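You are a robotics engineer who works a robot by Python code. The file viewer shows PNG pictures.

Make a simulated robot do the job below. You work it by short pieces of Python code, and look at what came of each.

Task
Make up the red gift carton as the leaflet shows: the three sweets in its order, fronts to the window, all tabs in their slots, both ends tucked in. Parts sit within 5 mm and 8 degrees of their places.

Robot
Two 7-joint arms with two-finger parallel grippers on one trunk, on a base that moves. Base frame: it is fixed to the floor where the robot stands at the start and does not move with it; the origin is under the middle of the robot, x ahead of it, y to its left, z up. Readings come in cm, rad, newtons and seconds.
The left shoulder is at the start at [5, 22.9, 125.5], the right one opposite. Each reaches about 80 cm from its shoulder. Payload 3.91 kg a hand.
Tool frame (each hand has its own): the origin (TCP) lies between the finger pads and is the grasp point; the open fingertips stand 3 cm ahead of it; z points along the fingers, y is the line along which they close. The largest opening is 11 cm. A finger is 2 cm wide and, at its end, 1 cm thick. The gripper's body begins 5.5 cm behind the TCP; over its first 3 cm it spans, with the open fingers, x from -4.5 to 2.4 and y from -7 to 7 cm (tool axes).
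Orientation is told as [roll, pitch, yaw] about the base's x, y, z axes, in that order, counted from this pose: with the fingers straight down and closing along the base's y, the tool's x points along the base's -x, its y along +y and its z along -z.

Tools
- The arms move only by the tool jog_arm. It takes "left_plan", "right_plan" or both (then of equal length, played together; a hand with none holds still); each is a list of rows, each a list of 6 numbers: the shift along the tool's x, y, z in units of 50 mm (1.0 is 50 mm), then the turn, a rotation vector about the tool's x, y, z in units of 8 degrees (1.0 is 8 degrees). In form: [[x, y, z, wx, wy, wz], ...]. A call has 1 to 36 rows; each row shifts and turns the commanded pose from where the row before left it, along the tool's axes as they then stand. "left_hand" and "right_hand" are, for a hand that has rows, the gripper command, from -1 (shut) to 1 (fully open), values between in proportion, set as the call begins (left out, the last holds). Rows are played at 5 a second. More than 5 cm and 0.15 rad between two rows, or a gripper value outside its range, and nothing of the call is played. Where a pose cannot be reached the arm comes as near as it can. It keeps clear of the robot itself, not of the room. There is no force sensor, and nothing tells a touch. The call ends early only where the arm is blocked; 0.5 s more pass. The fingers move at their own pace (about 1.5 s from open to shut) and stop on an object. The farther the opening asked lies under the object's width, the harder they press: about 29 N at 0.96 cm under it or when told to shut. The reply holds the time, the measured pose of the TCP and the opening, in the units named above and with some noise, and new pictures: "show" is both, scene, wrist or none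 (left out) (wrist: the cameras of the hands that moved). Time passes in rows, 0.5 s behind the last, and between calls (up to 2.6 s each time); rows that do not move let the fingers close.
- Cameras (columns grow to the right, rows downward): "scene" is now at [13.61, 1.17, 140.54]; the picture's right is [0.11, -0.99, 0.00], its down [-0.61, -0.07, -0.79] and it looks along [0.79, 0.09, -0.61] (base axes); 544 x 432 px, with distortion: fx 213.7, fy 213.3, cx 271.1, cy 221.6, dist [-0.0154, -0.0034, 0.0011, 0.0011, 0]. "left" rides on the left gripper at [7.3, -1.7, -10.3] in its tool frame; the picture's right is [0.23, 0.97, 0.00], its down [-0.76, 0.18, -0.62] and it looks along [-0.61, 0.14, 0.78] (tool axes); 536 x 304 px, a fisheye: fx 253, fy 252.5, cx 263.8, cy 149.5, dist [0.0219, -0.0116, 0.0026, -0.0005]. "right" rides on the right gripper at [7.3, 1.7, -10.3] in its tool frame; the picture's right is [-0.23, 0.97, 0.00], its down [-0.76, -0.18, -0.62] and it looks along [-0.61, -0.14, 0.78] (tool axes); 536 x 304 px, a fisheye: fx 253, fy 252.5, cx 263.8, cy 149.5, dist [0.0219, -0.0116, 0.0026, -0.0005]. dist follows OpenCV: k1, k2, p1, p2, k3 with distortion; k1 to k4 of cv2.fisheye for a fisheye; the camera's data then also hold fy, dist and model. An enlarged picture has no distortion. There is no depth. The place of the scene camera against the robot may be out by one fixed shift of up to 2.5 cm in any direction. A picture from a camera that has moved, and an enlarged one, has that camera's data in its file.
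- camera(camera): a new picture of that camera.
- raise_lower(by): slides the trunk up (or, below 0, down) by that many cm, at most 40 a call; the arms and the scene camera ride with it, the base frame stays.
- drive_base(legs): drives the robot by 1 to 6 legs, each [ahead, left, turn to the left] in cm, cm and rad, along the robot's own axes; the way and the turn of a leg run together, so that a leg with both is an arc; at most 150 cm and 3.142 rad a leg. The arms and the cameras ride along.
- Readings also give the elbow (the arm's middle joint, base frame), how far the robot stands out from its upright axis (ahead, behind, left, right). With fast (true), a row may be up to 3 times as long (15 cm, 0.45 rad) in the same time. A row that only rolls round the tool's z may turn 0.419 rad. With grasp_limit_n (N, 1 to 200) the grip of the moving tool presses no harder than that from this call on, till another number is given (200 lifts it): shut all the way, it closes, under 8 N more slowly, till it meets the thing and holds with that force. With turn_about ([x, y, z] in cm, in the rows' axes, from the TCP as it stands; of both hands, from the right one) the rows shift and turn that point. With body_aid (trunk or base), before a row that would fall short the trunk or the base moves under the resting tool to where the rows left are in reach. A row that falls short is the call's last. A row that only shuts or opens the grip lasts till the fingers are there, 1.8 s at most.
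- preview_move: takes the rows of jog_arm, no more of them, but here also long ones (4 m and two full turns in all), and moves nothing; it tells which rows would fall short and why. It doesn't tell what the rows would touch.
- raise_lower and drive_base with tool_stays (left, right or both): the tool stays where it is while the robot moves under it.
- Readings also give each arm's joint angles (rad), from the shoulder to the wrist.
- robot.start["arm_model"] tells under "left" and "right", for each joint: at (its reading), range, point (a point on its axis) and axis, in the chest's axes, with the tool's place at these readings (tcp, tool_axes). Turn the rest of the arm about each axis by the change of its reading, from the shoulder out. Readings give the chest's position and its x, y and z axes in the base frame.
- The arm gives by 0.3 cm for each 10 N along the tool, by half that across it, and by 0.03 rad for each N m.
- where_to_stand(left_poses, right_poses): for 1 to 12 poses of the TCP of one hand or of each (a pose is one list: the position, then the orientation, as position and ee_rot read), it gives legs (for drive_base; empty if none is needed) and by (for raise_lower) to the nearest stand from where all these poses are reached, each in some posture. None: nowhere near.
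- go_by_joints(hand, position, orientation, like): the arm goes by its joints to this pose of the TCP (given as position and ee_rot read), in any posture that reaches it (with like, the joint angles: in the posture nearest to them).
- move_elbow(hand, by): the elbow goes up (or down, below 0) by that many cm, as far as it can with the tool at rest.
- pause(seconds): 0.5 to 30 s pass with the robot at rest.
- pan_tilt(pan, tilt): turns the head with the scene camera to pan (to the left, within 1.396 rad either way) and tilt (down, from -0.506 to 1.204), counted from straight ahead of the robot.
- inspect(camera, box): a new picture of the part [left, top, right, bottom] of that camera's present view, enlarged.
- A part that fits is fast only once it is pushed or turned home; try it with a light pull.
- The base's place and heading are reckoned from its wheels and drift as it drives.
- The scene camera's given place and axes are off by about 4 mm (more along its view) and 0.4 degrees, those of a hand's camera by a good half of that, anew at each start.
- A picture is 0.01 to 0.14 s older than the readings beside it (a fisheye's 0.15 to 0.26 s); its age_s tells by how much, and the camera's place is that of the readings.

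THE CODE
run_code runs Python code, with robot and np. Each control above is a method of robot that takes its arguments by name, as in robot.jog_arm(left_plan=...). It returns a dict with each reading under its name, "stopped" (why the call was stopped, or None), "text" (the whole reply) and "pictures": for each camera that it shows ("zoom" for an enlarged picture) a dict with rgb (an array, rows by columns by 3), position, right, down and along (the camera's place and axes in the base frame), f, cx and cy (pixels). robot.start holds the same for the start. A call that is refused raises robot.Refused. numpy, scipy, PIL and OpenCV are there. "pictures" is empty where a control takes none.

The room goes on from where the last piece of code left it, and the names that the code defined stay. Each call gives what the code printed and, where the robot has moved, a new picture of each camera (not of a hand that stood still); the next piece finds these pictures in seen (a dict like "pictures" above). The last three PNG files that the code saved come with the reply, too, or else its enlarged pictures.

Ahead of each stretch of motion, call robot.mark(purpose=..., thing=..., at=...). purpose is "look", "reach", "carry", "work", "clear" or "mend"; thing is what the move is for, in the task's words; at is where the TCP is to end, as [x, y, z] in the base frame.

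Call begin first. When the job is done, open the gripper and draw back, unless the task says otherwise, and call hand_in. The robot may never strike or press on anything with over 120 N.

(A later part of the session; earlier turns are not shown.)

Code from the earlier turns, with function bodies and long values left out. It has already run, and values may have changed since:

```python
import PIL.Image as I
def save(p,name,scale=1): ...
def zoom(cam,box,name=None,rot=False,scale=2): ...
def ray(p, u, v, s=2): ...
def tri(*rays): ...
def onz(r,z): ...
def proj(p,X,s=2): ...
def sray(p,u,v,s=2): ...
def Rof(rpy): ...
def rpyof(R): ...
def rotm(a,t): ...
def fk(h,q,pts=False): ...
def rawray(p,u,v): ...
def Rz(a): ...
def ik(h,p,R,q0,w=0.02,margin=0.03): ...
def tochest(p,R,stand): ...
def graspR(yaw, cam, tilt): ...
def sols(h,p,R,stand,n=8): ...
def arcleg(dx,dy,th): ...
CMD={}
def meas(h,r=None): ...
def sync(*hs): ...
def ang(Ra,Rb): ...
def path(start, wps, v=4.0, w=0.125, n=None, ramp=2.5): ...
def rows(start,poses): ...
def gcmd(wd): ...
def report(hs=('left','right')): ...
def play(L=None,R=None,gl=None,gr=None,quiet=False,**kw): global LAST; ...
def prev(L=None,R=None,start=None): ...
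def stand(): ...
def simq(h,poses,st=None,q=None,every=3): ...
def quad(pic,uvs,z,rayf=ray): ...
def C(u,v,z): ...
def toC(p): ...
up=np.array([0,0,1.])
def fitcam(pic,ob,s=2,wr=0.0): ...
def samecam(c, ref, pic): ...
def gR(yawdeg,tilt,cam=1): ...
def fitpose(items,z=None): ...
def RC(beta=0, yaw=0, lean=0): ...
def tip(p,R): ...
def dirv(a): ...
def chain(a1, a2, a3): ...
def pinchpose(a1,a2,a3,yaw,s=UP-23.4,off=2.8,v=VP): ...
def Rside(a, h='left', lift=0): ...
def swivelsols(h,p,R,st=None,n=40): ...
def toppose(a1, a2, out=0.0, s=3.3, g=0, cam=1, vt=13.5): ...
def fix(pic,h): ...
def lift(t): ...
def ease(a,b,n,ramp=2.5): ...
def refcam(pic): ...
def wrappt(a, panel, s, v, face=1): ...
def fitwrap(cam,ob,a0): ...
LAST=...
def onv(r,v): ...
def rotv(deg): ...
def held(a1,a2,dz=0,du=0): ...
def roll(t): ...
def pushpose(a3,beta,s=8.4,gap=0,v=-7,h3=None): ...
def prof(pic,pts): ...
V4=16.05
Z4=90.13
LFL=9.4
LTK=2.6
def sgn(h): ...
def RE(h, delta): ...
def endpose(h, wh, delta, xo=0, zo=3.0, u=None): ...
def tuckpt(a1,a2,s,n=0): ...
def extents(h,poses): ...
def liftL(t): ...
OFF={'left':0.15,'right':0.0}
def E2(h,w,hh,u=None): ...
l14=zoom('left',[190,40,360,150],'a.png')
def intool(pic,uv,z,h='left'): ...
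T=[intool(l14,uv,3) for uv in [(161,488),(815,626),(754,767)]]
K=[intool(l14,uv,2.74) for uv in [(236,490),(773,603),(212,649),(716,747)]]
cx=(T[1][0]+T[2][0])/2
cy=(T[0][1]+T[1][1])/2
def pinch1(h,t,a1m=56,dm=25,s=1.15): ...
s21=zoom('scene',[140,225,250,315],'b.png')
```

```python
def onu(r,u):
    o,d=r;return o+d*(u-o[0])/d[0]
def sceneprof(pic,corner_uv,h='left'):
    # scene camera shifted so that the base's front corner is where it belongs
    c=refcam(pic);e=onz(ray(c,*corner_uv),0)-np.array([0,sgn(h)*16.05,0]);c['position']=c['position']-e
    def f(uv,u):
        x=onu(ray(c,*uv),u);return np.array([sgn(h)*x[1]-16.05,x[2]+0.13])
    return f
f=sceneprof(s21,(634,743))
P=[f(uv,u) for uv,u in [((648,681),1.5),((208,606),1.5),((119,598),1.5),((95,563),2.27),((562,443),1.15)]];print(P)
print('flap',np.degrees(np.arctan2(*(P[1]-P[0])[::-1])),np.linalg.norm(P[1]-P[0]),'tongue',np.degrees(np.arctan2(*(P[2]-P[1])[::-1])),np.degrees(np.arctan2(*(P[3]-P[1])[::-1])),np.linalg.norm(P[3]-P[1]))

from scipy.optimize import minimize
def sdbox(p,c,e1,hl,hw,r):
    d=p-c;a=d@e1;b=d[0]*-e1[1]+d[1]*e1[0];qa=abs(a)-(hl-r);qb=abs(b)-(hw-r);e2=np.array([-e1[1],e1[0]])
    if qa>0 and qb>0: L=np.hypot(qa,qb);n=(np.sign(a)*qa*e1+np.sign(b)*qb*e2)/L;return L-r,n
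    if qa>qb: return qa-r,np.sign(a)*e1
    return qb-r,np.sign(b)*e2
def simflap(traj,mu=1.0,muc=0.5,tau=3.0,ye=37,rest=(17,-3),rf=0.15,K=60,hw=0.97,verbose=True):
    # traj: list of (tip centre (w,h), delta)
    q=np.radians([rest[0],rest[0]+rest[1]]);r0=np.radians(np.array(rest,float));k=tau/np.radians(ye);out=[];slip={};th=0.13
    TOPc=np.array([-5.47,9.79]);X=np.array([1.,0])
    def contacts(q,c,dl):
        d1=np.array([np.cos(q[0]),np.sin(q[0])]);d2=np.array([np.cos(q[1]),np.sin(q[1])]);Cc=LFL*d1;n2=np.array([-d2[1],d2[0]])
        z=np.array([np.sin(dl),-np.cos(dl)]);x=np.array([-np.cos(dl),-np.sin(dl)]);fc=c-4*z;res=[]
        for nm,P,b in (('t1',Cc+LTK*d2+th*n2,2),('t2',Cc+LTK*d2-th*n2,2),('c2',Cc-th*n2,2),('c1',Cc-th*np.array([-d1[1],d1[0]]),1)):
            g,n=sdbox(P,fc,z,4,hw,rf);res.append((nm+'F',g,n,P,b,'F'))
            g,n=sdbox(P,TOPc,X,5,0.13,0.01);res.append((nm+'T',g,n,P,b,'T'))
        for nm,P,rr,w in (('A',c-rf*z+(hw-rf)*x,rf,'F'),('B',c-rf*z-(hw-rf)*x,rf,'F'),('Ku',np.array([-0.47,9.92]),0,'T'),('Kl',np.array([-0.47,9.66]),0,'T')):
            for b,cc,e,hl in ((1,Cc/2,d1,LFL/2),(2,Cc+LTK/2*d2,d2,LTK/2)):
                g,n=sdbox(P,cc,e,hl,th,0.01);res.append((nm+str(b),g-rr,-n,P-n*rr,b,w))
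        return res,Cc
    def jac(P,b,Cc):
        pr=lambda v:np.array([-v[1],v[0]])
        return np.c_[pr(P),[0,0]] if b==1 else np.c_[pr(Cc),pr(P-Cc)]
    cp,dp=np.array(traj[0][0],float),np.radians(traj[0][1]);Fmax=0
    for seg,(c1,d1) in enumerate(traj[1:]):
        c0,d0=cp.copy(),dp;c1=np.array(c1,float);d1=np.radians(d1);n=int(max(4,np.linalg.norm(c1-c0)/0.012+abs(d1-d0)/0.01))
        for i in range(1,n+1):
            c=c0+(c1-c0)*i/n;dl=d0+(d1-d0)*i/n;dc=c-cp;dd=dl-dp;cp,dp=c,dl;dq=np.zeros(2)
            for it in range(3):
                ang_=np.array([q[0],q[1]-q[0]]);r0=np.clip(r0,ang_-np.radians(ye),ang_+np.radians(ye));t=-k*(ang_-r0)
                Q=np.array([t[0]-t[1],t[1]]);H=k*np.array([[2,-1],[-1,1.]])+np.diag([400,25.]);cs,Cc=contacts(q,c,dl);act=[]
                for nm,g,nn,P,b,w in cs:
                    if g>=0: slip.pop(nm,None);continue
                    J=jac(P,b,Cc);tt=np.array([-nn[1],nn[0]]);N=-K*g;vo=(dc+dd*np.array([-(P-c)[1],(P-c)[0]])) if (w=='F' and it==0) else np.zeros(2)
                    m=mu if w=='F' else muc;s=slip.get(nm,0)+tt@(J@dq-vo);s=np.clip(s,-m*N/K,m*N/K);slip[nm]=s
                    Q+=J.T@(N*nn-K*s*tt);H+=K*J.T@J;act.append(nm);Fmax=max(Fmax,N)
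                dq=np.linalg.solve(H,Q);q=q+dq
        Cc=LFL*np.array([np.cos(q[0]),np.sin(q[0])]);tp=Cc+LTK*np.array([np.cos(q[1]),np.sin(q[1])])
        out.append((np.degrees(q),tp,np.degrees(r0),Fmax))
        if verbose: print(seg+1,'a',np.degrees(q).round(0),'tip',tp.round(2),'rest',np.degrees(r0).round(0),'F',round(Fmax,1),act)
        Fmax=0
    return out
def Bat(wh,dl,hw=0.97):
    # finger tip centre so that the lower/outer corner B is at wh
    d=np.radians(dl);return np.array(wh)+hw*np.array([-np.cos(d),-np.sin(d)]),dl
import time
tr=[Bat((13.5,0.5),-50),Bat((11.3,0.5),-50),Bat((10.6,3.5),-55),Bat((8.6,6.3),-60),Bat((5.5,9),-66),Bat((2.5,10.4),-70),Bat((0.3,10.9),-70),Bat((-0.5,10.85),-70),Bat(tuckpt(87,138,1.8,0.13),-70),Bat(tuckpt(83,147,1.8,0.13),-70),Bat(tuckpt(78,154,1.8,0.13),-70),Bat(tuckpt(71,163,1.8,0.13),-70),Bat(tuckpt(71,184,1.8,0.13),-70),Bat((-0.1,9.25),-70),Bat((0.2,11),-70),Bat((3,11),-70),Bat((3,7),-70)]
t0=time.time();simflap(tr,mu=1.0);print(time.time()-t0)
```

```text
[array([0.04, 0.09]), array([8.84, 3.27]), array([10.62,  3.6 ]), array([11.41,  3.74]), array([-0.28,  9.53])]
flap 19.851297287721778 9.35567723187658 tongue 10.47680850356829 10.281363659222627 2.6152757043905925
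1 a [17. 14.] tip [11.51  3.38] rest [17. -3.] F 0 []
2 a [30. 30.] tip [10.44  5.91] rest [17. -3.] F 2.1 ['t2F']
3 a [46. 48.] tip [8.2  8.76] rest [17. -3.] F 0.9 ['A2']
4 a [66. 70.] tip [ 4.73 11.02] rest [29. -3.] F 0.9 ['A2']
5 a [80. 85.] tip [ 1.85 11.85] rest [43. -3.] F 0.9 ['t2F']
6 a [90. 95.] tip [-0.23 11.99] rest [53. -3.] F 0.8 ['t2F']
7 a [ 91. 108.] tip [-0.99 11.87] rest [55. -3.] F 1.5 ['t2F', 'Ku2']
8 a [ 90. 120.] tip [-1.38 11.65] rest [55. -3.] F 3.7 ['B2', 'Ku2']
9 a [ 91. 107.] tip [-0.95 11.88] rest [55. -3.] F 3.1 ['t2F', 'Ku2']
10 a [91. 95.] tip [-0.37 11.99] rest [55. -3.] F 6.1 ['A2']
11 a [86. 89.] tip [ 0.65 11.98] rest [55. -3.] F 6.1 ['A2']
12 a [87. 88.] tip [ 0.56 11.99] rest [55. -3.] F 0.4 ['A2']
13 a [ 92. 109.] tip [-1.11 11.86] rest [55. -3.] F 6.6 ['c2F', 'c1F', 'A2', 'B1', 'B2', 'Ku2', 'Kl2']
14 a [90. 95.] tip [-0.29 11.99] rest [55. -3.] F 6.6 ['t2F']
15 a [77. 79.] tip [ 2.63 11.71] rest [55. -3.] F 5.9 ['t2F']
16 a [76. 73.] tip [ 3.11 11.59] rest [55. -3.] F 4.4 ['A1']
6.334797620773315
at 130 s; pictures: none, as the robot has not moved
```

```python
import inspect as _i
src='''
def simflap2(traj,ye2=22,**kw):
    return simflap(traj,**kw)
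'''
def mktr(dh=0,dw=0):
    T=[((13.6,0.45),-50),((11.6,0.45),-50),((11.0,2.8),-54),((9.3,5.8),-62),((6.0,8.9),-70),((3.0,10.4),-76),((0.3,11.0),-80),((-1.2,11.2),-80),((-2.3,11.1),-80),((-2.0,10.45),-80),((-1.2,10.25),-80),((-0.1,10.1),-80),((0.4,9.5),-80),((0.5,8.85),-80),((2.2,9.3),-78),((3.6,10.3),-74),((4.6,9.8),-70)]
    return [Bat(np.array(a)+[dw,dh*(i>2)],d) for i,(a,d) in enumerate(T)]
for mu,ye in ((1.0,36),(0.4,36)):
    print('mu',mu,'ye',ye);simflap(mktr(),mu=mu,ye=ye,rest=(20,-9.5))
```

```text
mu 1.0 ye 36
1 a [20. 10.] tip [11.39  3.69] rest [ 20. -10.] F 0 []
2 a [27. 20.] tip [10.79  5.2 ] rest [ 20. -10.] F 0.8 ['t2F']
3 a [43. 39.] tip [8.89 8.05] rest [ 20. -10.] F 0.8 ['A2']
4 a [64. 63.] tip [ 5.29 10.77] rest [ 28. -10.] F 0.9 ['t2F', 'A2']
5 a [78. 77.] tip [ 2.55 11.72] rest [ 42. -10.] F 0.8 ['t2F']
6 a [90. 89.] tip [-0. 12.] rest [ 54. -10.] F 0.9 ['t2F']
7 a [ 91. 121.] tip [-1.49 11.62] rest [56. -5.] F 7.1 ['B2', 'Ku2']
8 a [ 90. 140.] tip [-2.05 11.08] rest [56. 14.] F 7.8 ['t2F', 'Kl2']
9 a [ 87. 157.] tip [-1.84 10.39] rest [56. 35.] F 4.0 ['t2F', 'B2', 'Ku2']
10 a [ 86. 157.] tip [-1.81 10.38] rest [56. 37.] F 2.5 ['Ku2']
11 a [ 86. 157.] tip [-1.81 10.38] rest [56. 37.] F 2.5 ['Ku2']
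12 a [ 86. 158.] tip [-1.79 10.35] rest [56. 37.] F 2.6 ['B2', 'Ku2']
13 a [ 88. 151.] tip [-1.99 10.67] rest [56. 39.] F 25.6 ['c1F', 'Ku2']
14 a [ 88. 151.] tip [-1.99 10.67] rest [56. 39.] F 2.3 ['Ku2']
15 a [ 88. 151.] tip [-1.99 10.67] rest [56. 39.] F 2.3 ['Ku2']
16 a [ 88. 151.] tip [-1.99 10.67] rest [56. 39.] F 2.3 ['Ku2']
mu 0.4 ye 36
1 a [20. 10.] tip [11.39  3.69] rest [ 20. -10.] F 0 []
2 a [27. 20.] tip [10.79  5.2 ] rest [ 20. -10.] F 0.7 ['t2F']
3 a [43. 38.] tip [8.9  8.04] rest [ 20. -10.] F 0.8 ['A2']
4 a [64. 63.] tip [ 5.29 10.77] rest [ 28. -10.] F 0.9 ['t2F', 'A2']
5 a [78. 76.] tip [ 2.56 11.72] rest [ 42. -10.] F 0.8 ['t2F']
6 a [90. 89.] tip [-0. 12.] rest [ 54. -10.] F 0.9 ['t2F']
7 a [ 91. 122.] tip [-1.49 11.59] rest [56. -4.] F 5.6 ['B2', 'Ku2']
8 a [ 90. 139.] tip [-2.02 11.09] rest [56. 14.] F 7.8 ['t2F', 'Ku2', 'Kl2']
9 a [ 87. 158.] tip [-1.9  10.37] rest [56. 35.] F 3.8 ['t2F', 'B2', 'Ku2', 'Kl2']
10 a [ 87. 156.] tip [-1.87 10.45] rest [56. 35.] F 2.6 ['Ku2']
11 a [ 87. 156.] tip [-1.87 10.45] rest [56. 35.] F 2.6 ['Ku2']
12 a [ 87. 156.] tip [-1.87 10.45] rest [56. 35.] F 2.6 ['B2', 'Ku2']
13 a [ 89. 148.] tip [-2.   10.76] rest [56. 35.] F 10.2 ['Ku2']
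14 a [ 89. 145.] tip [-2.01 10.88] rest [56. 35.] F 2.5 ['Ku2', 'Kl2']
15 a [ 89. 145.] tip [-2.01 10.88] rest [56. 35.] F 2.5 ['Ku2', 'Kl2']
16 a [ 89. 145.] tip [-2.01 10.88] rest [56. 35.] F 2.5 ['Ku2', 'Kl2']
at 130 s; pictures: none, as the robot has not moved
```

```python
def simflap(traj,mu=1.0,muc=0.5,tau=3.0,ye=(36,22),rest=(20,-9.5),rf=0.15,KF=60,KT=1500,hw=0.97,verbose=True,q0=None):
    q=np.radians([rest[0],rest[0]+rest[1]]);r0=np.radians(np.array(rest,float));ye=np.radians(ye);k=tau/ye;out=[];slip={};th=0.13
    TOPc=np.array([-5.47,9.79]);X=np.array([1.,0]);pr=lambda v:np.array([-v[1],v[0]])
    def contacts(q,c,dl):
        d1=np.array([np.cos(q[0]),np.sin(q[0])]);d2=np.array([np.cos(q[1]),np.sin(q[1])]);Cc=LFL*d1;n2=pr(d2)
        z=np.array([np.sin(dl),-np.cos(dl)]);x=np.array([-np.cos(dl),-np.sin(dl)]);fc=c-4*z;res=[]
        for nm,P,b in (('t1',Cc+LTK*d2+th*n2,2),('t2',Cc+LTK*d2-th*n2,2),('c2',Cc-th*n2,2),('c1',Cc-th*pr(d1),1)):
            g,n=sdbox(P,fc,z,4,hw,rf);res.append((nm+'F',g,n,P,b,'F'))
            if P[0]<-0.3: g,n=sdbox(P,TOPc,X,5,0.13,0.01);res.append((nm+'T',g,n,P,b,'T'))
        for nm,P,rr,w in (('A',c-rf*z+(hw-rf)*x,rf,'F'),('B',c-rf*z-(hw-rf)*x,rf,'F'),('Ku',np.array([-0.47,9.92]),0,'T'),('Kl',np.array([-0.47,9.66]),0,'T')):
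            for b,cc,e,hl in ((1,Cc/2,d1,LFL/2),(2,Cc+LTK/2*d2,d2,LTK/2)):
                if w=='T' and b==1: continue
                g,n=sdbox(P,cc,e,hl,th,0.01);res.append((nm+str(b),g-rr,-n,P-n*rr,b,w))
        return res,Cc
    cp,dp=np.array(traj[0][0],float),np.radians(traj[0][1]);Fmax=0;FT=0
    for seg,(c1,d1) in enumerate(traj[1:]):
        c0,d0=cp.copy(),dp;c1=np.array(c1,float);d1=np.radians(d1);n=int(max(4,np.linalg.norm(c1-c0)/(0.012 if c1[0]<5 else 0.03)+abs(d1-d0)/0.02))
        for i in range(1,n+1):
            c=c0+(c1-c0)*i/n;dl=d0+(d1-d0)*i/n;dc=c-cp;dd=dl-dp;cp,dp=c,dl
            for it in range(4):
                if i==1 and it==0 and seg==0: dq=np.zeros(2)
                ang_=np.array([q[0],q[1]-q[0]]);r0=np.clip(r0,ang_-ye,ang_+ye);t=-k*(ang_-r0)
                Q=np.array([t[0]-t[1],t[1]]);H=np.array([[k[0]+k[1],-k[1]],[-k[1],k[1]]])+np.diag([600,120.]);cs,Cc=contacts(q,c,dl);act=[]
                for nm,g,nn,P,b,w in cs:
                    if g>=0: slip.pop(nm,None);continue
                    K=KF if w=='F' else KT
                    J=np.c_[pr(P),[0,0]] if b==1 else np.c_[pr(Cc),pr(P-Cc)];tt=pr(nn);N=-K*g;vo=(dc+dd*pr(P-c)) if (w=='F' and it==0) else np.zeros(2)
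                    m=mu if w=='F' else muc;s=slip.get(nm,0)+tt@(J@dq-vo);s=np.clip(s,-m*N/KF,m*N/KF);slip[nm]=s
                    Q+=J.T@(N*nn-KF*s*tt);Jn=nn@J;Jt=tt@J;H+=K*np.outer(Jn,Jn)+KF*np.outer(Jt,Jt);act.append(nm)
                    if w=='F':Fmax=max(Fmax,N)
                dq=np.linalg.solve(H,Q);q=q+dq
        Cc=LFL*np.array([np.cos(q[0]),np.sin(q[0])]);tp=Cc+LTK*np.array([np.cos(q[1]),np.sin(q[1])])
        out.append((np.degrees(q),tp,np.degrees(r0),Fmax))
        if verbose and seg+1>=verbose: print(seg+1,'a',np.degrees(q).round(0),'tip',tp.round(2),'rest',np.degrees(r0).round(0),'F',round(Fmax,1),act)
        Fmax=0
    return out
for mu in (1.0,0.4):
    print('mu',mu);simflap(mktr(),mu=mu,verbose=6)
```

```text
mu 1.0
6 a [91. 87.] tip [-0.   11.99] rest [ 55. -10.] F 0.9 ['t2F']
7 a [ 90. 123.] tip [-1.41 11.58] rest [56. 11.] F 7.1 ['B2', 'Ku2']
8 a [ 88. 137.] tip [-1.62 11.17] rest [56. 28.] F 13.6 ['t2F', 'Ku2']
9 a [ 84. 154.] tip [-1.32 10.49] rest [56. 48.] F 3.0 ['t2F']
10 a [ 79. 156.] tip [-0.51 10.28] rest [56. 55.] F 1.6 ['t2F']
11 a [ 72. 153.] tip [ 0.58 10.14] rest [56. 59.] F 1.4 ['t2F']
12 a [ 68. 161.] tip [1.1  9.53] rest [56. 72.] F 1.8 ['t2F']
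13 a [ 66. 174.] tip [1.23 8.87] rest [56. 86.] F 1.8 ['t2F']
14 a [ 58. 149.] tip [2.71 9.31] rest [56. 86.] F 1.1 ['t2F']
15 a [ 56. 142.] tip [3.16 9.42] rest [56. 86.] F 0.9 []
16 a [ 56. 142.] tip [3.19 9.41] rest [56. 86.] F 0 []
mu 0.4
6 a [91. 86.] tip [ 0.   11.99] rest [ 55. -10.] F 0.9 ['t2F']
7 a [ 90. 125.] tip [-1.44 11.53] rest [56. 13.] F 4.8 ['B2', 'Ku2']
8 a [ 88. 137.] tip [-1.62 11.16] rest [56. 29.] F 8.6 ['t2F', 'Ku2']
9 a [ 84. 154.] tip [-1.29 10.49] rest [56. 48.] F 2.3 ['t2F']
10 a [ 78. 156.] tip [-0.49 10.29] rest [56. 55.] F 1.6 ['t2F']
11 a [ 72. 152.] tip [ 0.61 10.14] rest [56. 59.] F 1.4 ['t2F']
12 a [ 68. 161.] tip [1.12 9.53] rest [56. 72.] F 1.8 ['t2F']
13 a [ 66. 173.] tip [1.27 8.88] rest [56. 85.] F 1.8 ['t2F']
14 a [ 58. 150.] tip [2.7  9.31] rest [56. 85.] F 1.1 ['t2F']
15 a [ 56. 142.] tip [3.18 9.43] rest [56. 85.] F 1.0 []
16 a [ 56. 142.] tip [3.2  9.42] rest [56. 85.] F 0 []
at 130 s; pictures: none, as the robot has not moved
```

```python
import inspect as _ins
r=robot.camera(camera='scene');I.fromarray(r['pictures']['scene']['rgb'].astype('uint8')).resize((1088,864),I.LANCZOS).save('s.png')
r=robot.camera(camera='left');I.fromarray(r['pictures']['left']['rgb'].astype('uint8')).resize((1072,608),I.LANCZOS).save('l.png')
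pz=zoom('scene',[140,225,250,315],'a.png')
```

```text
4.78 times; it has an f, cx and cy of its own
at 130 s; pictures: s.png, l.png, a.png
```

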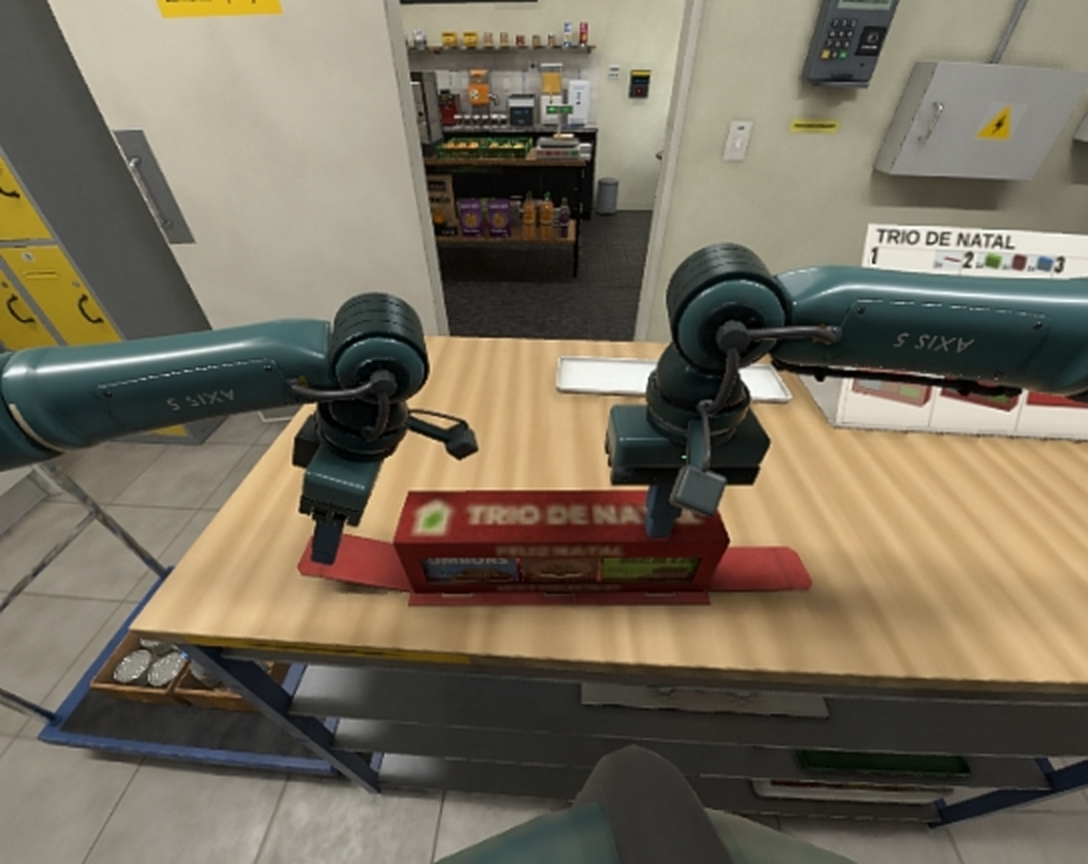

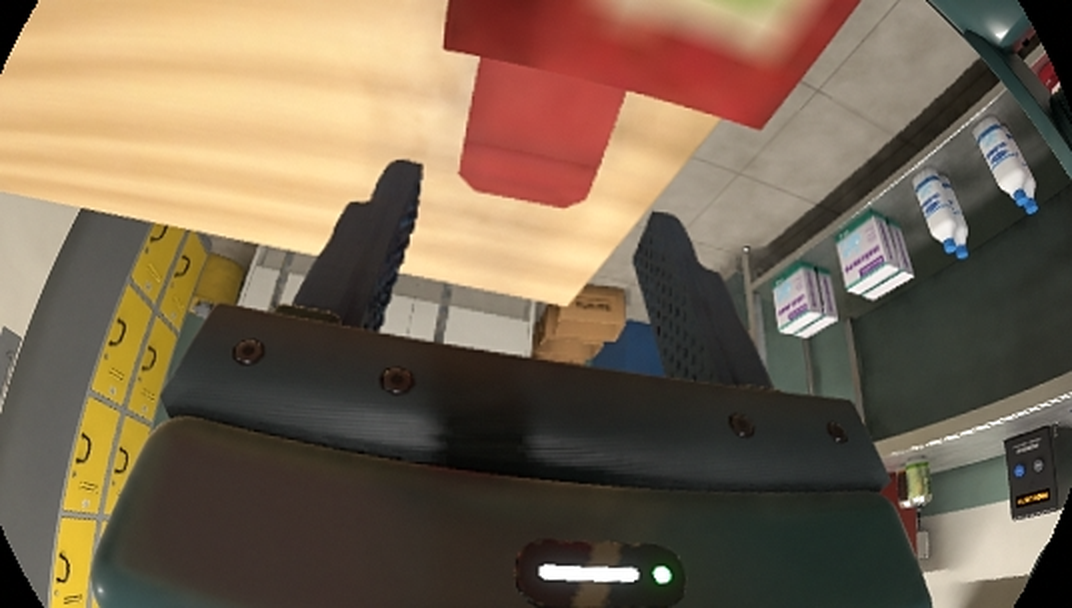

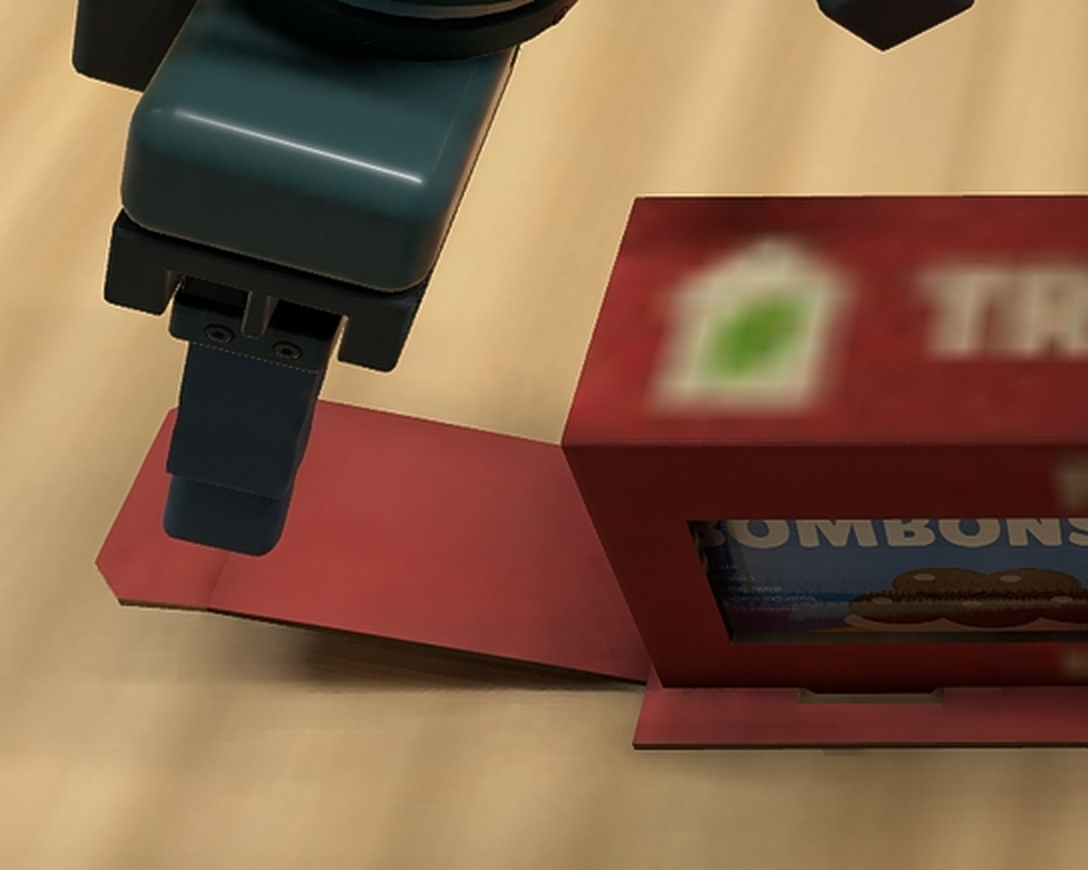

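```python
for mu in (0.4,1.0):
    print('mu',mu);o=simflap(mktr(),mu=mu)
```

```text
mu 0.4
1 a [20. 10.] tip [11.39  3.69] rest [ 20. -10.] F 0 []
2 a [28. 19.] tip [10.79  5.2 ] rest [ 20. -10.] F 1.6 ['t2F']
3 a [43. 37.] tip [8.9  8.03] rest [ 20. -10.] F 1.8 ['A2']
4 a [65. 61.] tip [ 5.29 10.77] rest [ 29. -10.] F 2.0 ['t2F', 'A2']
5 a [79. 74.] tip [ 2.56 11.72] rest [ 43. -10.] F 0.9 ['t2F']
6 a [91. 86.] tip [ 0.   11.99] rest [ 55. -10.] F 0.9 ['t2F']
7 a [ 90. 125.] tip [-1.44 11.53] rest [56. 13.] F 4.8 ['B2', 'Ku2']
8 a [ 88. 137.] tip [-1.62 11.16] rest [56. 29.] F 8.6 ['t2F', 'Ku2']
9 a [ 84. 154.] tip [-1.29 10.49] rest [56. 48.] F 2.3 ['t2F']
10 a [ 78. 156.] tip [-0.49 10.29] rest [56. 55.] F 1.6 ['t2F']
11 a [ 72. 152.] tip [ 0.61 10.14] rest [56. 59.] F 1.4 ['t2F']
12 a [ 68. 161.] tip [1.12 9.53] rest [56. 72.] F 1.8 ['t2F']
13 a [ 66. 173.] tip [1.27 8.88] rest [56. 85.] F 1.8 ['t2F']
14 a [ 58. 150.] tip [2.7  9.31] rest [56. 85.] F 1.1 ['t2F']
15 a [ 56. 142.] tip [3.18 9.43] rest [56. 85.] F 1.0 []
16 a [ 56. 142.] tip [3.2  9.42] rest [56. 85.] F 0 []
mu 1.0
1 a [20. 10.] tip [11.39  3.69] rest [ 20. -10.] F 0 []
2 a [27. 19.] tip [10.79  5.2 ] rest [ 20. -10.] F 1.6 ['t2F']
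3 a [43. 37.] tip [8.9  8.03] rest [ 20. -10.] F 1.8 ['A2']
4 a [65. 61.] tip [ 5.29 10.77] rest [ 29. -10.] F 2.0 ['t2F', 'A2']
5 a [79. 74.] tip [ 2.56 11.72] rest [ 43. -10.] F 0.8 ['t2F']
6 a [91. 87.] tip [-0.   11.99] rest [ 55. -10.] F 0.9 ['t2F']
7 a [ 90. 123.] tip [-1.41 11.58] rest [56. 11.] F 7.1 ['B2', 'Ku2']
8 a [ 88. 137.] tip [-1.62 11.17] rest [56. 28.] F 13.6 ['t2F', 'Ku2']
9 a [ 84. 154.] tip [-1.32 10.49] rest [56. 48.] F 3.0 ['t2F']
10 a [ 79. 156.] tip [-0.51 10.28] rest [56. 55.] F 1.6 ['t2F']
11 a [ 72. 153.] tip [ 0.58 10.14] rest [56. 59.] F 1.4 ['t2F']
12 a [ 68. 161.] tip [1.1  9.53] rest [56. 72.] F 1.8 ['t2F']
13 a [ 66. 174.] tip [1.23 8.87] rest [56. 86.] F 1.8 ['t2F']
14 a [ 58. 149.] tip [2.71 9.31] rest [56. 86.] F 1.1 ['t2F']
15 a [ 56. 142.] tip [3.16 9.42] rest [56. 86.] F 0.9 []
16 a [ 56. 142.] tip [3.19 9.41] rest [56. 86.] F 0 []
at 130 s; pictures: none, as the robot has not moved
```

```python
def tp(h,wh,dl): return endpose(h,wh,dl)
def sweepA(h,start):
    T=mktr()
    w=[(*tp(h,(11.3,8.3),8),4.0),(*tp(h,(13.9,4.6),-25),4.0),(*tp(h,*Bat((13.3,0.9),-48)),3.0),(*tp(h,*Bat((11.6,0.9),-52)),2.0)]
    w+=[(*tp(h,*T[i]),2.0) for i in (2,3,4,5)]+[(*tp(h,*T[6]),1.5)]
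    return path(start,w,v=4.0,w=0.13)
PA=sweepA('left',CMD['left']);print(len(PA))
def wh_of(h,pose,xo=0,zo=3.0):
    c=toC(pose[0]+pose[1]@np.array([xo,0,zo]));return np.array([sgn(h)*c[1]-V4-OFF[h],c[2]-Z4])
for P in PA: print(wh_of('left',P,0.97).round(2),wh_of('left',P,-0.97).round(2))
q=simq('left',PA,every=2)
prev(L=PA)
extents('left',PA[::3])
```

```text
21
[6.02 7.8 ] [7.8  8.57]
[7.54 7.99] [9.37 8.63]
[9.64 8.13] [11.54  8.53]
[10.85  8.12] [12.78  8.27]
[11.82  7.65] [13.76  7.55]
[12.6   6.82] [14.51  6.47]
[13.04  5.87] [14.89  5.28]
[13.02  5.01] [14.78  4.19]
[12.72  3.99] [14.36  2.96]
[12.4   2.88] [13.89  1.64]
[12.05  2.33] [13.37  0.91]
[10.32  2.48] [11.51  0.95]
[9.76 4.66] [10.88  3.07]
[8.83 6.74] [9.8  5.07]
[7.63 8.54] [8.48 6.79]
[ 6.11 10.1 ] [6.83 8.3 ]
[ 4.41 11.34] [5.  9.5]
[ 2.58 12.27] [ 3.05 10.38]
[ 1.05 12.71] [ 1.44 10.81]
[ 0.22 12.88] [ 0.57 10.97]
[-0.04 12.91] [ 0.3 11. ]
0 [ 59.81  29.29 101.07] [ 1.55  0.75 -1.55  2.01 -1.71  1.98 -0.33] 0.0 [ 46.28  48.11 118.03]
2 [ 59.25  33.51 101.39] [ 1.53  0.99 -1.47  2.05 -1.66  1.82 -0.52] 0.0 [ 40.33  52.54 117.9 ]
4 [ 58.87  36.46 100.72] [ 1.47  1.19 -1.41  2.02 -1.54  1.61 -0.74] 0.0 [ 34.51  55.11 117.44]
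6 [58.61 38.37 98.57] [ 1.37  1.33 -1.4   1.94 -1.37  1.39 -0.98] 0.0 [ 30.31  56.15 116.95]
8 [58.58 38.64 96.14] [ 1.26  1.38 -1.42  1.83 -1.13  1.22 -1.25] 0.0 [ 28.47  56.39 116.39]
10 [58.61 38.41 93.8 ] [ 1.13  1.38 -1.43  1.7  -0.83  1.13 -1.55] 0.0 [ 28.27  56.32 115.34]
12 [58.89 36.28 95.73] [ 1.1   1.37 -1.41  1.72 -0.69  1.12 -1.6 ] 0.0 [ 28.38  56.29 115.16]
14 [59.15 34.29 99.1 ] [ 1.09  1.38 -1.37  1.73 -0.52  1.13 -1.65] 0.0 [ 28.32  56.3  115.15]
16 [ 59.57  31.12 101.48] [ 1.07  1.35 -1.35  1.78 -0.4   1.08 -1.68] 0.0 [ 28.94  56.17 114.71]
18 [ 60.01  27.77 102.5 ] [ 1.04  1.3  -1.34  1.82 -0.3   1.01 -1.72] 0.0 [ 30.08  55.87 113.77]
20 [ 60.15  26.68 102.61] [ 1.03  1.28 -1.33  1.83 -0.28  0.98 -1.74] 0.0 [ 30.53  55.72 113.36]
every row is in reach
[  4.3  22.  101.1] min z 98.3 min|v| below 101 23.2
[  4.2  27.9 101.3] min z 98.3 min|v| below 101 28.1
[ 4.2 31.2 98.6] min z 95.7 min|v| below 101 30.3
[ 4.3 31.4 94.7] min z 92.4 min|v| below 101 29.4
[ 4.2 29.1 95.7] min z 94.0 min|v| below 101 26.6
[  4.3  25.6 100.4] min z 98.3 min|v| below 101 22.8
[  4.2  20.5 102.5] min z 99.2 min|v| below 101 26.8
at 130 s; pictures: scene
```

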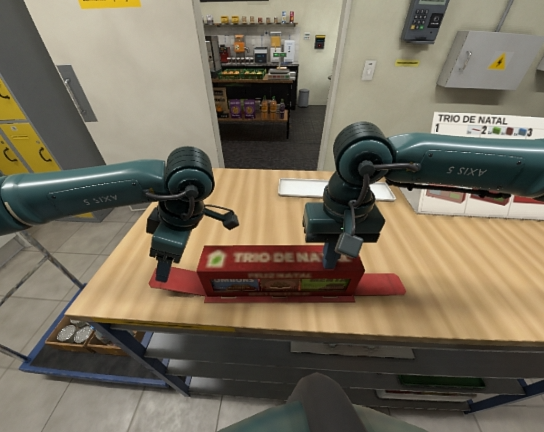

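```python
robot.mark(purpose='work',thing='left end flap',at=list(PA[-1][0]))
pr=CMD['right'];RR=[(pr[0]+up*(-d) if isinstance(up,np.ndarray) else pr[0]+np.array([0,0,-d]),pr[1]) for d in ease(0,0.15,8)]
play(L=PA,R=RR,gl=0,grasp_limit_n=28)
pz=zoom('scene',[140,215,250,305],'a.png')
r=robot.camera(camera='left');I.fromarray(r['pictures']['left']['rgb'].astype('uint8')).resize((1072,608),I.LANCZOS).save('l.png')
```

```text
rows 21 t 135.3 chest [22.72, 2.25, 118.43]
left p [ 60.11  26.71 102.57] err [-0.04  0.03 -0.04] rot err deg [ 0.39 -0.27  0.05] grip 0.0 q [ 1.06  1.29 -1.37  1.84 -0.27  0.98 -1.75] elbow [30.51, 56.08, 113.58]
right p [ 61.75  -1.73 102.93] err [-0.08 -0.    0.28] rot err deg [ 0.26 -0.25  0.06] grip 0.0 q [ 1.68  0.58 -1.58  2.   -1.46  1.58 -1.73] elbow [58.92, -31.68, 121.39]
4.78 times; it has an f, cx and cy of its own
at 135 s; pictures: scene, left, a.png, l.png
```

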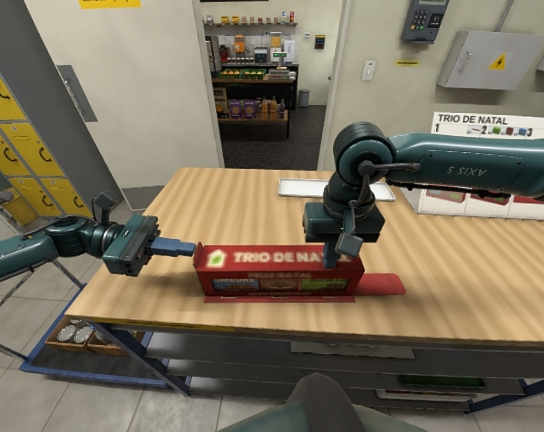

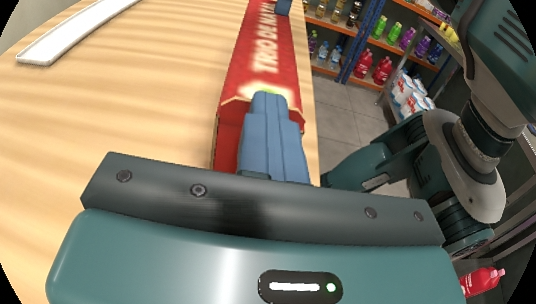

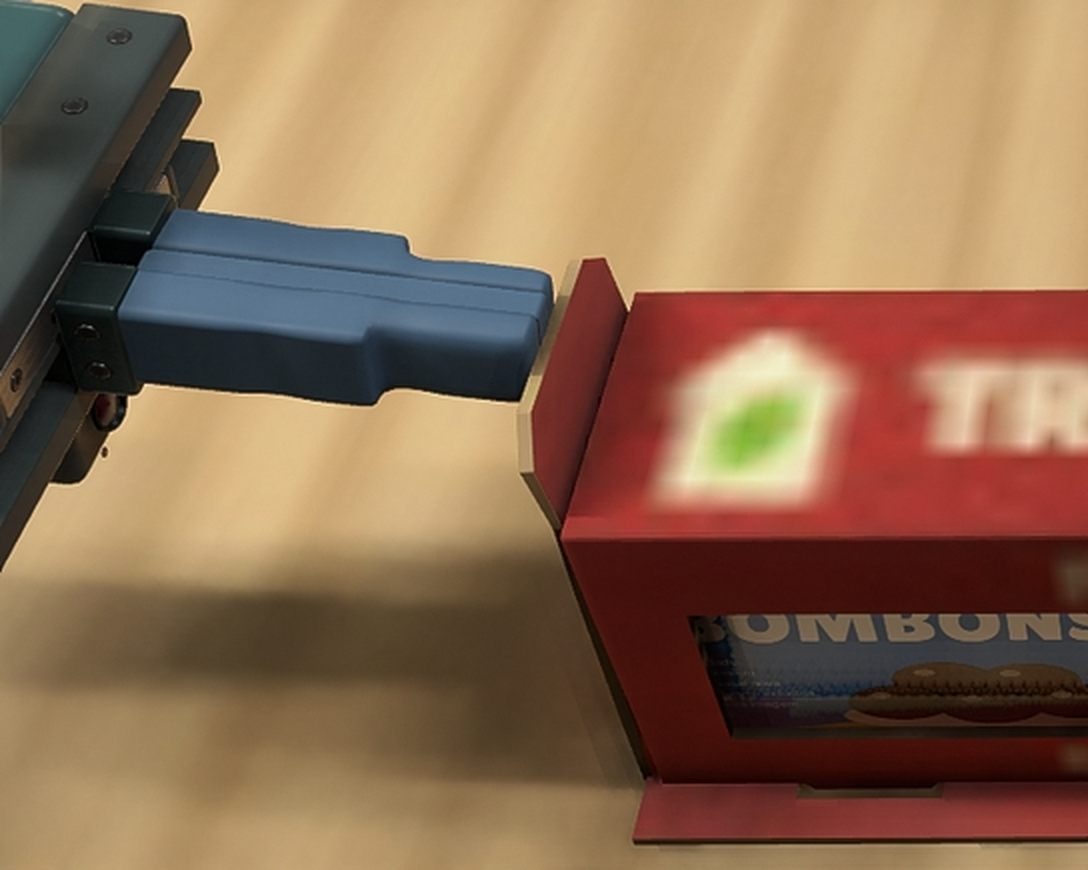

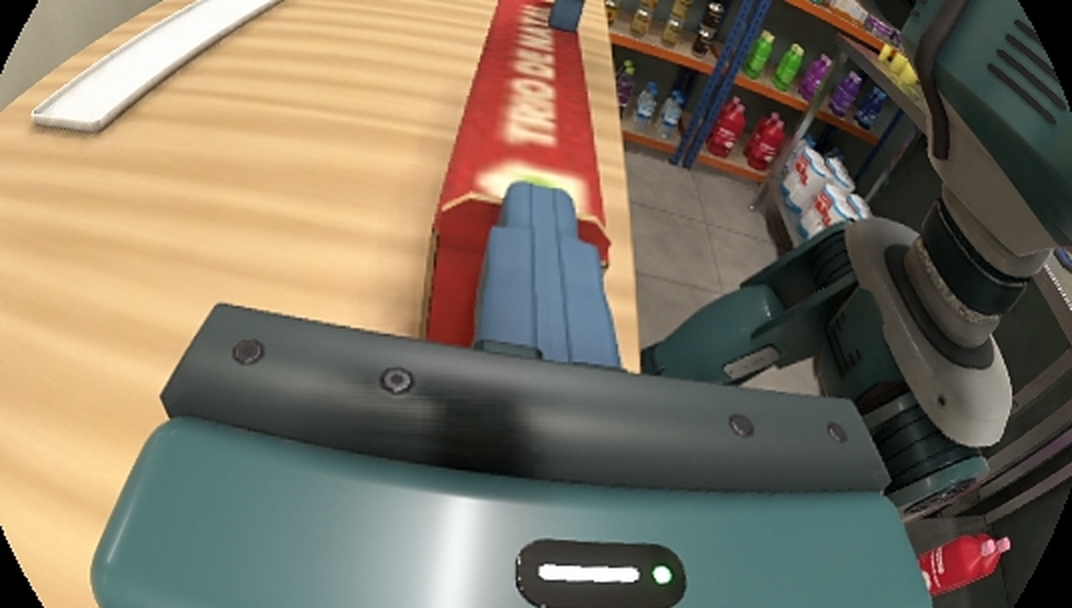

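```python
f=sceneprof(pz,(634,838),'left')
for nm,uv,u in [('chamfer start outer',(519,473),1.5),('chamfer start inner',(533,473),1.5),('tip front outer',(518,403),2.25),('tip front inner',(533,404),2.25),('tip back outer',(572,262),6.25),('tip back inner',(584,259),6.25),('top corner front',(564,539),1.2),('top corner back',(636,293),7.35),('hinge',(648,780),1.5)]:
    print(nm,f(uv,u).round(2))
pl=zoom('left',[200,70,330,160],'b.png')
```

```text
chamfer start outer [ 0.26 11.1 ]
chamfer start inner [-0.  11.1]
tip front outer [ 0.21 12.25]
tip front inner [-0.07 12.22]
tip back outer [ 0.29 11.88]
tip back inner [ 0.02 11.97]
top corner front [-0.28  9.42]
top corner back [-0.33  9.74]
hinge [ 0.07 -0.08]
3.91 times; it has an f, cx and cy of its own
at 135 s; pictures: b.png
```

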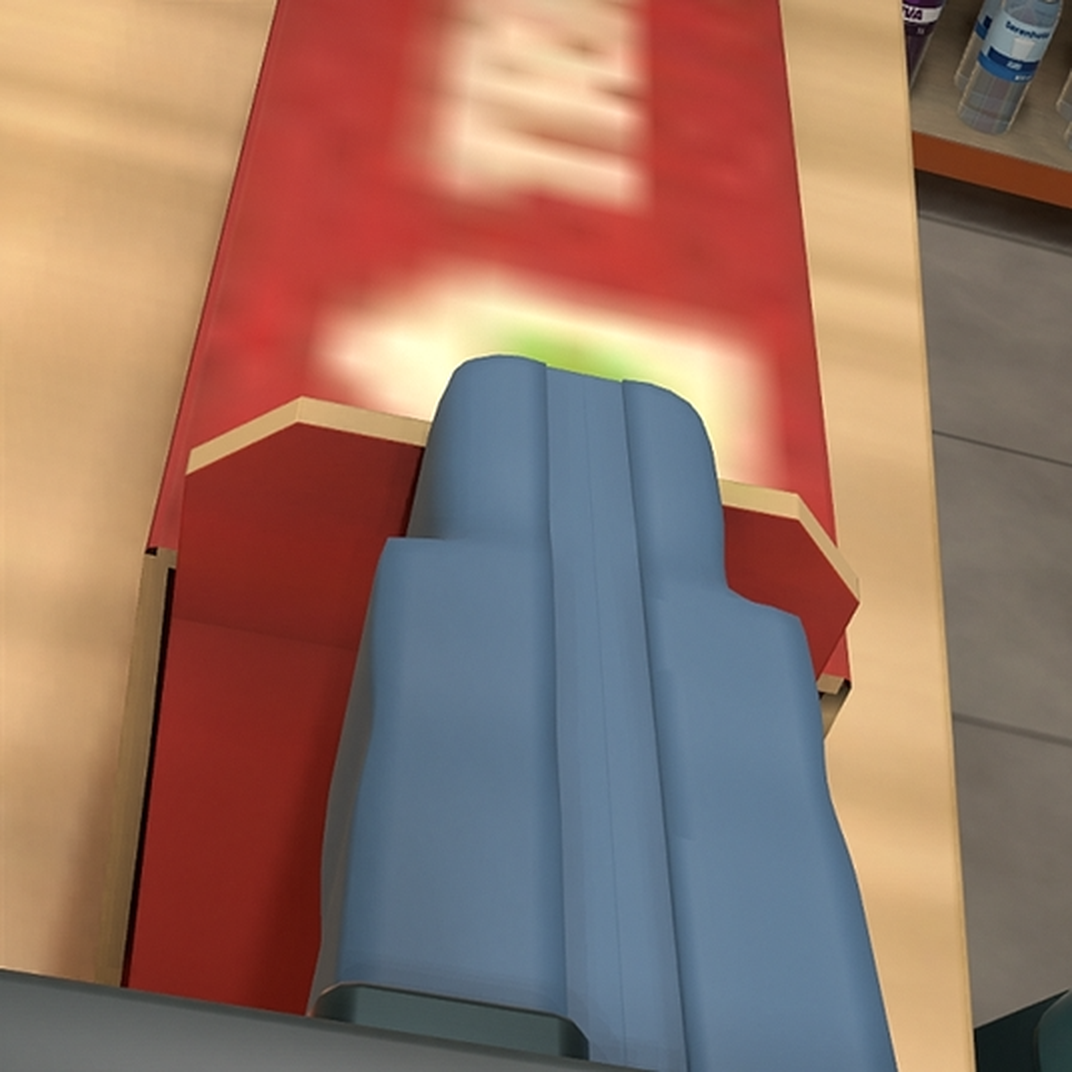

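```python
def mk2(dh=0,dw=0):
    T=[((13.6,0.45),-50),((11.6,0.45),-50),((11.0,2.8),-54),((9.3,5.8),-62),((6.0,8.9),-70),((3.0,10.4),-76),((0.3,11.0),-80),((-1.1,11.3),-80),((-2.3,11.3),-80),((-2.1,10.55),-80),((-1.2,10.3),-80),((-0.1,10.1),-80),((0.4,9.5),-80),((0.5,8.85),-80),((2.2,9.3),-78),((3.6,10.3),-74),((4.4,10.0),-70)]
    return [Bat(np.array(a)+[dw,dh*(i>2)],d) for i,(a,d) in enumerate(T)]
for mu in (0.4,1.0):
  for dh,dw in ((0,0),(0.2,0.15),(-0.15,-0.15),(0.2,-0.15),(-0.15,0.15)):
    o=simflap(mk2(dh,dw),mu=mu,verbose=False)
    print(mu,dh,dw,'F',np.round([x[3] for x in o[6:13]],1),'end',o[-1][0].round(0),o[-1][2].round(0),'step13',o[12][0].round(0))
```

```text
0.4 0 0 F [3.6 4.8 2.5 1.6 1.5 1.8 1.8] end [ 56. 141.] [56. 85.] step13 [ 65. 172.]
0.4 0.2 0.15 F [2.8 3.1 2.8 1.7 1.5 1.8 1.8] end [ 56. 136.] [56. 79.] step13 [ 64. 166.]
0.4 -0.15 -0.15 F [5.7 9.  3.9 3.9 1.4 1.8 1.8] end [ 56. 144.] [56. 88.] step13 [ 65. 175.]
0.4 0.2 -0.15 F [3.1 2.7 2.8 1.7 1.5 1.9 1.8] end [ 56. 134.] [56. 77.] step13 [ 64. 163.]
0.4 -0.15 0.15 F [4.  9.  7.8 7.8 1.4 1.8 1.8] end [ 56. 145.] [56. 89.] step13 [ 66. 177.]
1.0 0 0 F [4.8 9.5 2.5 1.6 1.5 1.8 1.8] end [ 56. 141.] [56. 85.] step13 [ 65. 172.]
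1.0 0.2 0.15 F [3.1 3.8 2.8 1.7 1.5 1.8 1.8] end [ 56. 136.] [56. 80.] step13 [ 65. 167.]
1.0 -0.15 -0.15 F [ 8.8 14.3  4.4  4.4  1.4  1.8  1.8] end [ 56. 144.] [56. 88.] step13 [ 66. 176.]
1.0 0.2 -0.15 F [3.6 3.8 2.8 1.7 1.5 1.9 1.8] end [ 56. 134.] [56. 78.] step13 [ 64. 164.]
1.0 -0.15 0.15 F [ 5.1 14.2  8.8  8.9  1.4  1.8  1.8] end [ 56. 146.] [56. 90.] step13 [ 66. 177.]
at 135 s; pictures: none, as the robot has not moved
```

```python
def sweepB(h,start,dh=0,dw=0):
    T=mk2(dh,dw);sp={7:0.7,8:0.6,9:0.5,10:0.6,11:0.6,12:0.45,13:0.4,14:0.9,15:1.0,16:1.0}
    return path(start,[(*tp(h,*T[i]),sp[i]) for i in range(7,17)],v=1.0,w=0.1,ramp=1.5)
PB=sweepB('left',CMD['left']);print(len(PB))
for P in PB: print(wh_of('left',P,-0.97).round(2),end=' ')
print()
r=robot.preview_move(left_plan=rows(CMD['left'],PB));print(r['text'])
if 'every row is in reach' in r['text']:
    robot.mark(purpose='work',thing='tongue of the left end flap',at=list(PB[-1][0]))
    play(L=PB)
    pz=zoom('scene',[140,215,250,305],'a.png')
    pl=zoom('left',[200,50,330,160],'b.png')
```

```text
18
[ 0.06 11.07] [-0.64 11.25] [-1.31 11.3 ] [-2.07 11.3 ] [-2.29 11.23] [-2.15 10.64] [-1.72 10.4 ] [-1.06 10.27] [-0.42 10.18] [ 0.04 10.01] [0.35 9.64] [0.44 9.19] [0.5  8.85] [1.25 8.99] [2.28 9.34] [ 3.06 10.06] [ 4.   10.18] [ 4.4 10. ] 
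every row is in reach
rows 18 t 139.3 chest [22.72, 2.21, 118.43]
left p [ 59.69  30.43 101.99] err [ 0.03 -0.02 -0.08] rot err deg [ 0.23 -0.13  0.22] grip 0.0 q [ 1.11  1.35 -1.35  1.82 -0.45  1.05 -1.61] elbow [29.38, 56.3, 115.16]
4.78 times; it has an f, cx and cy of its own
3.83 times; it has an f, cx and cy of its own
at 139 s; pictures: scene, left, a.png, b.png
```

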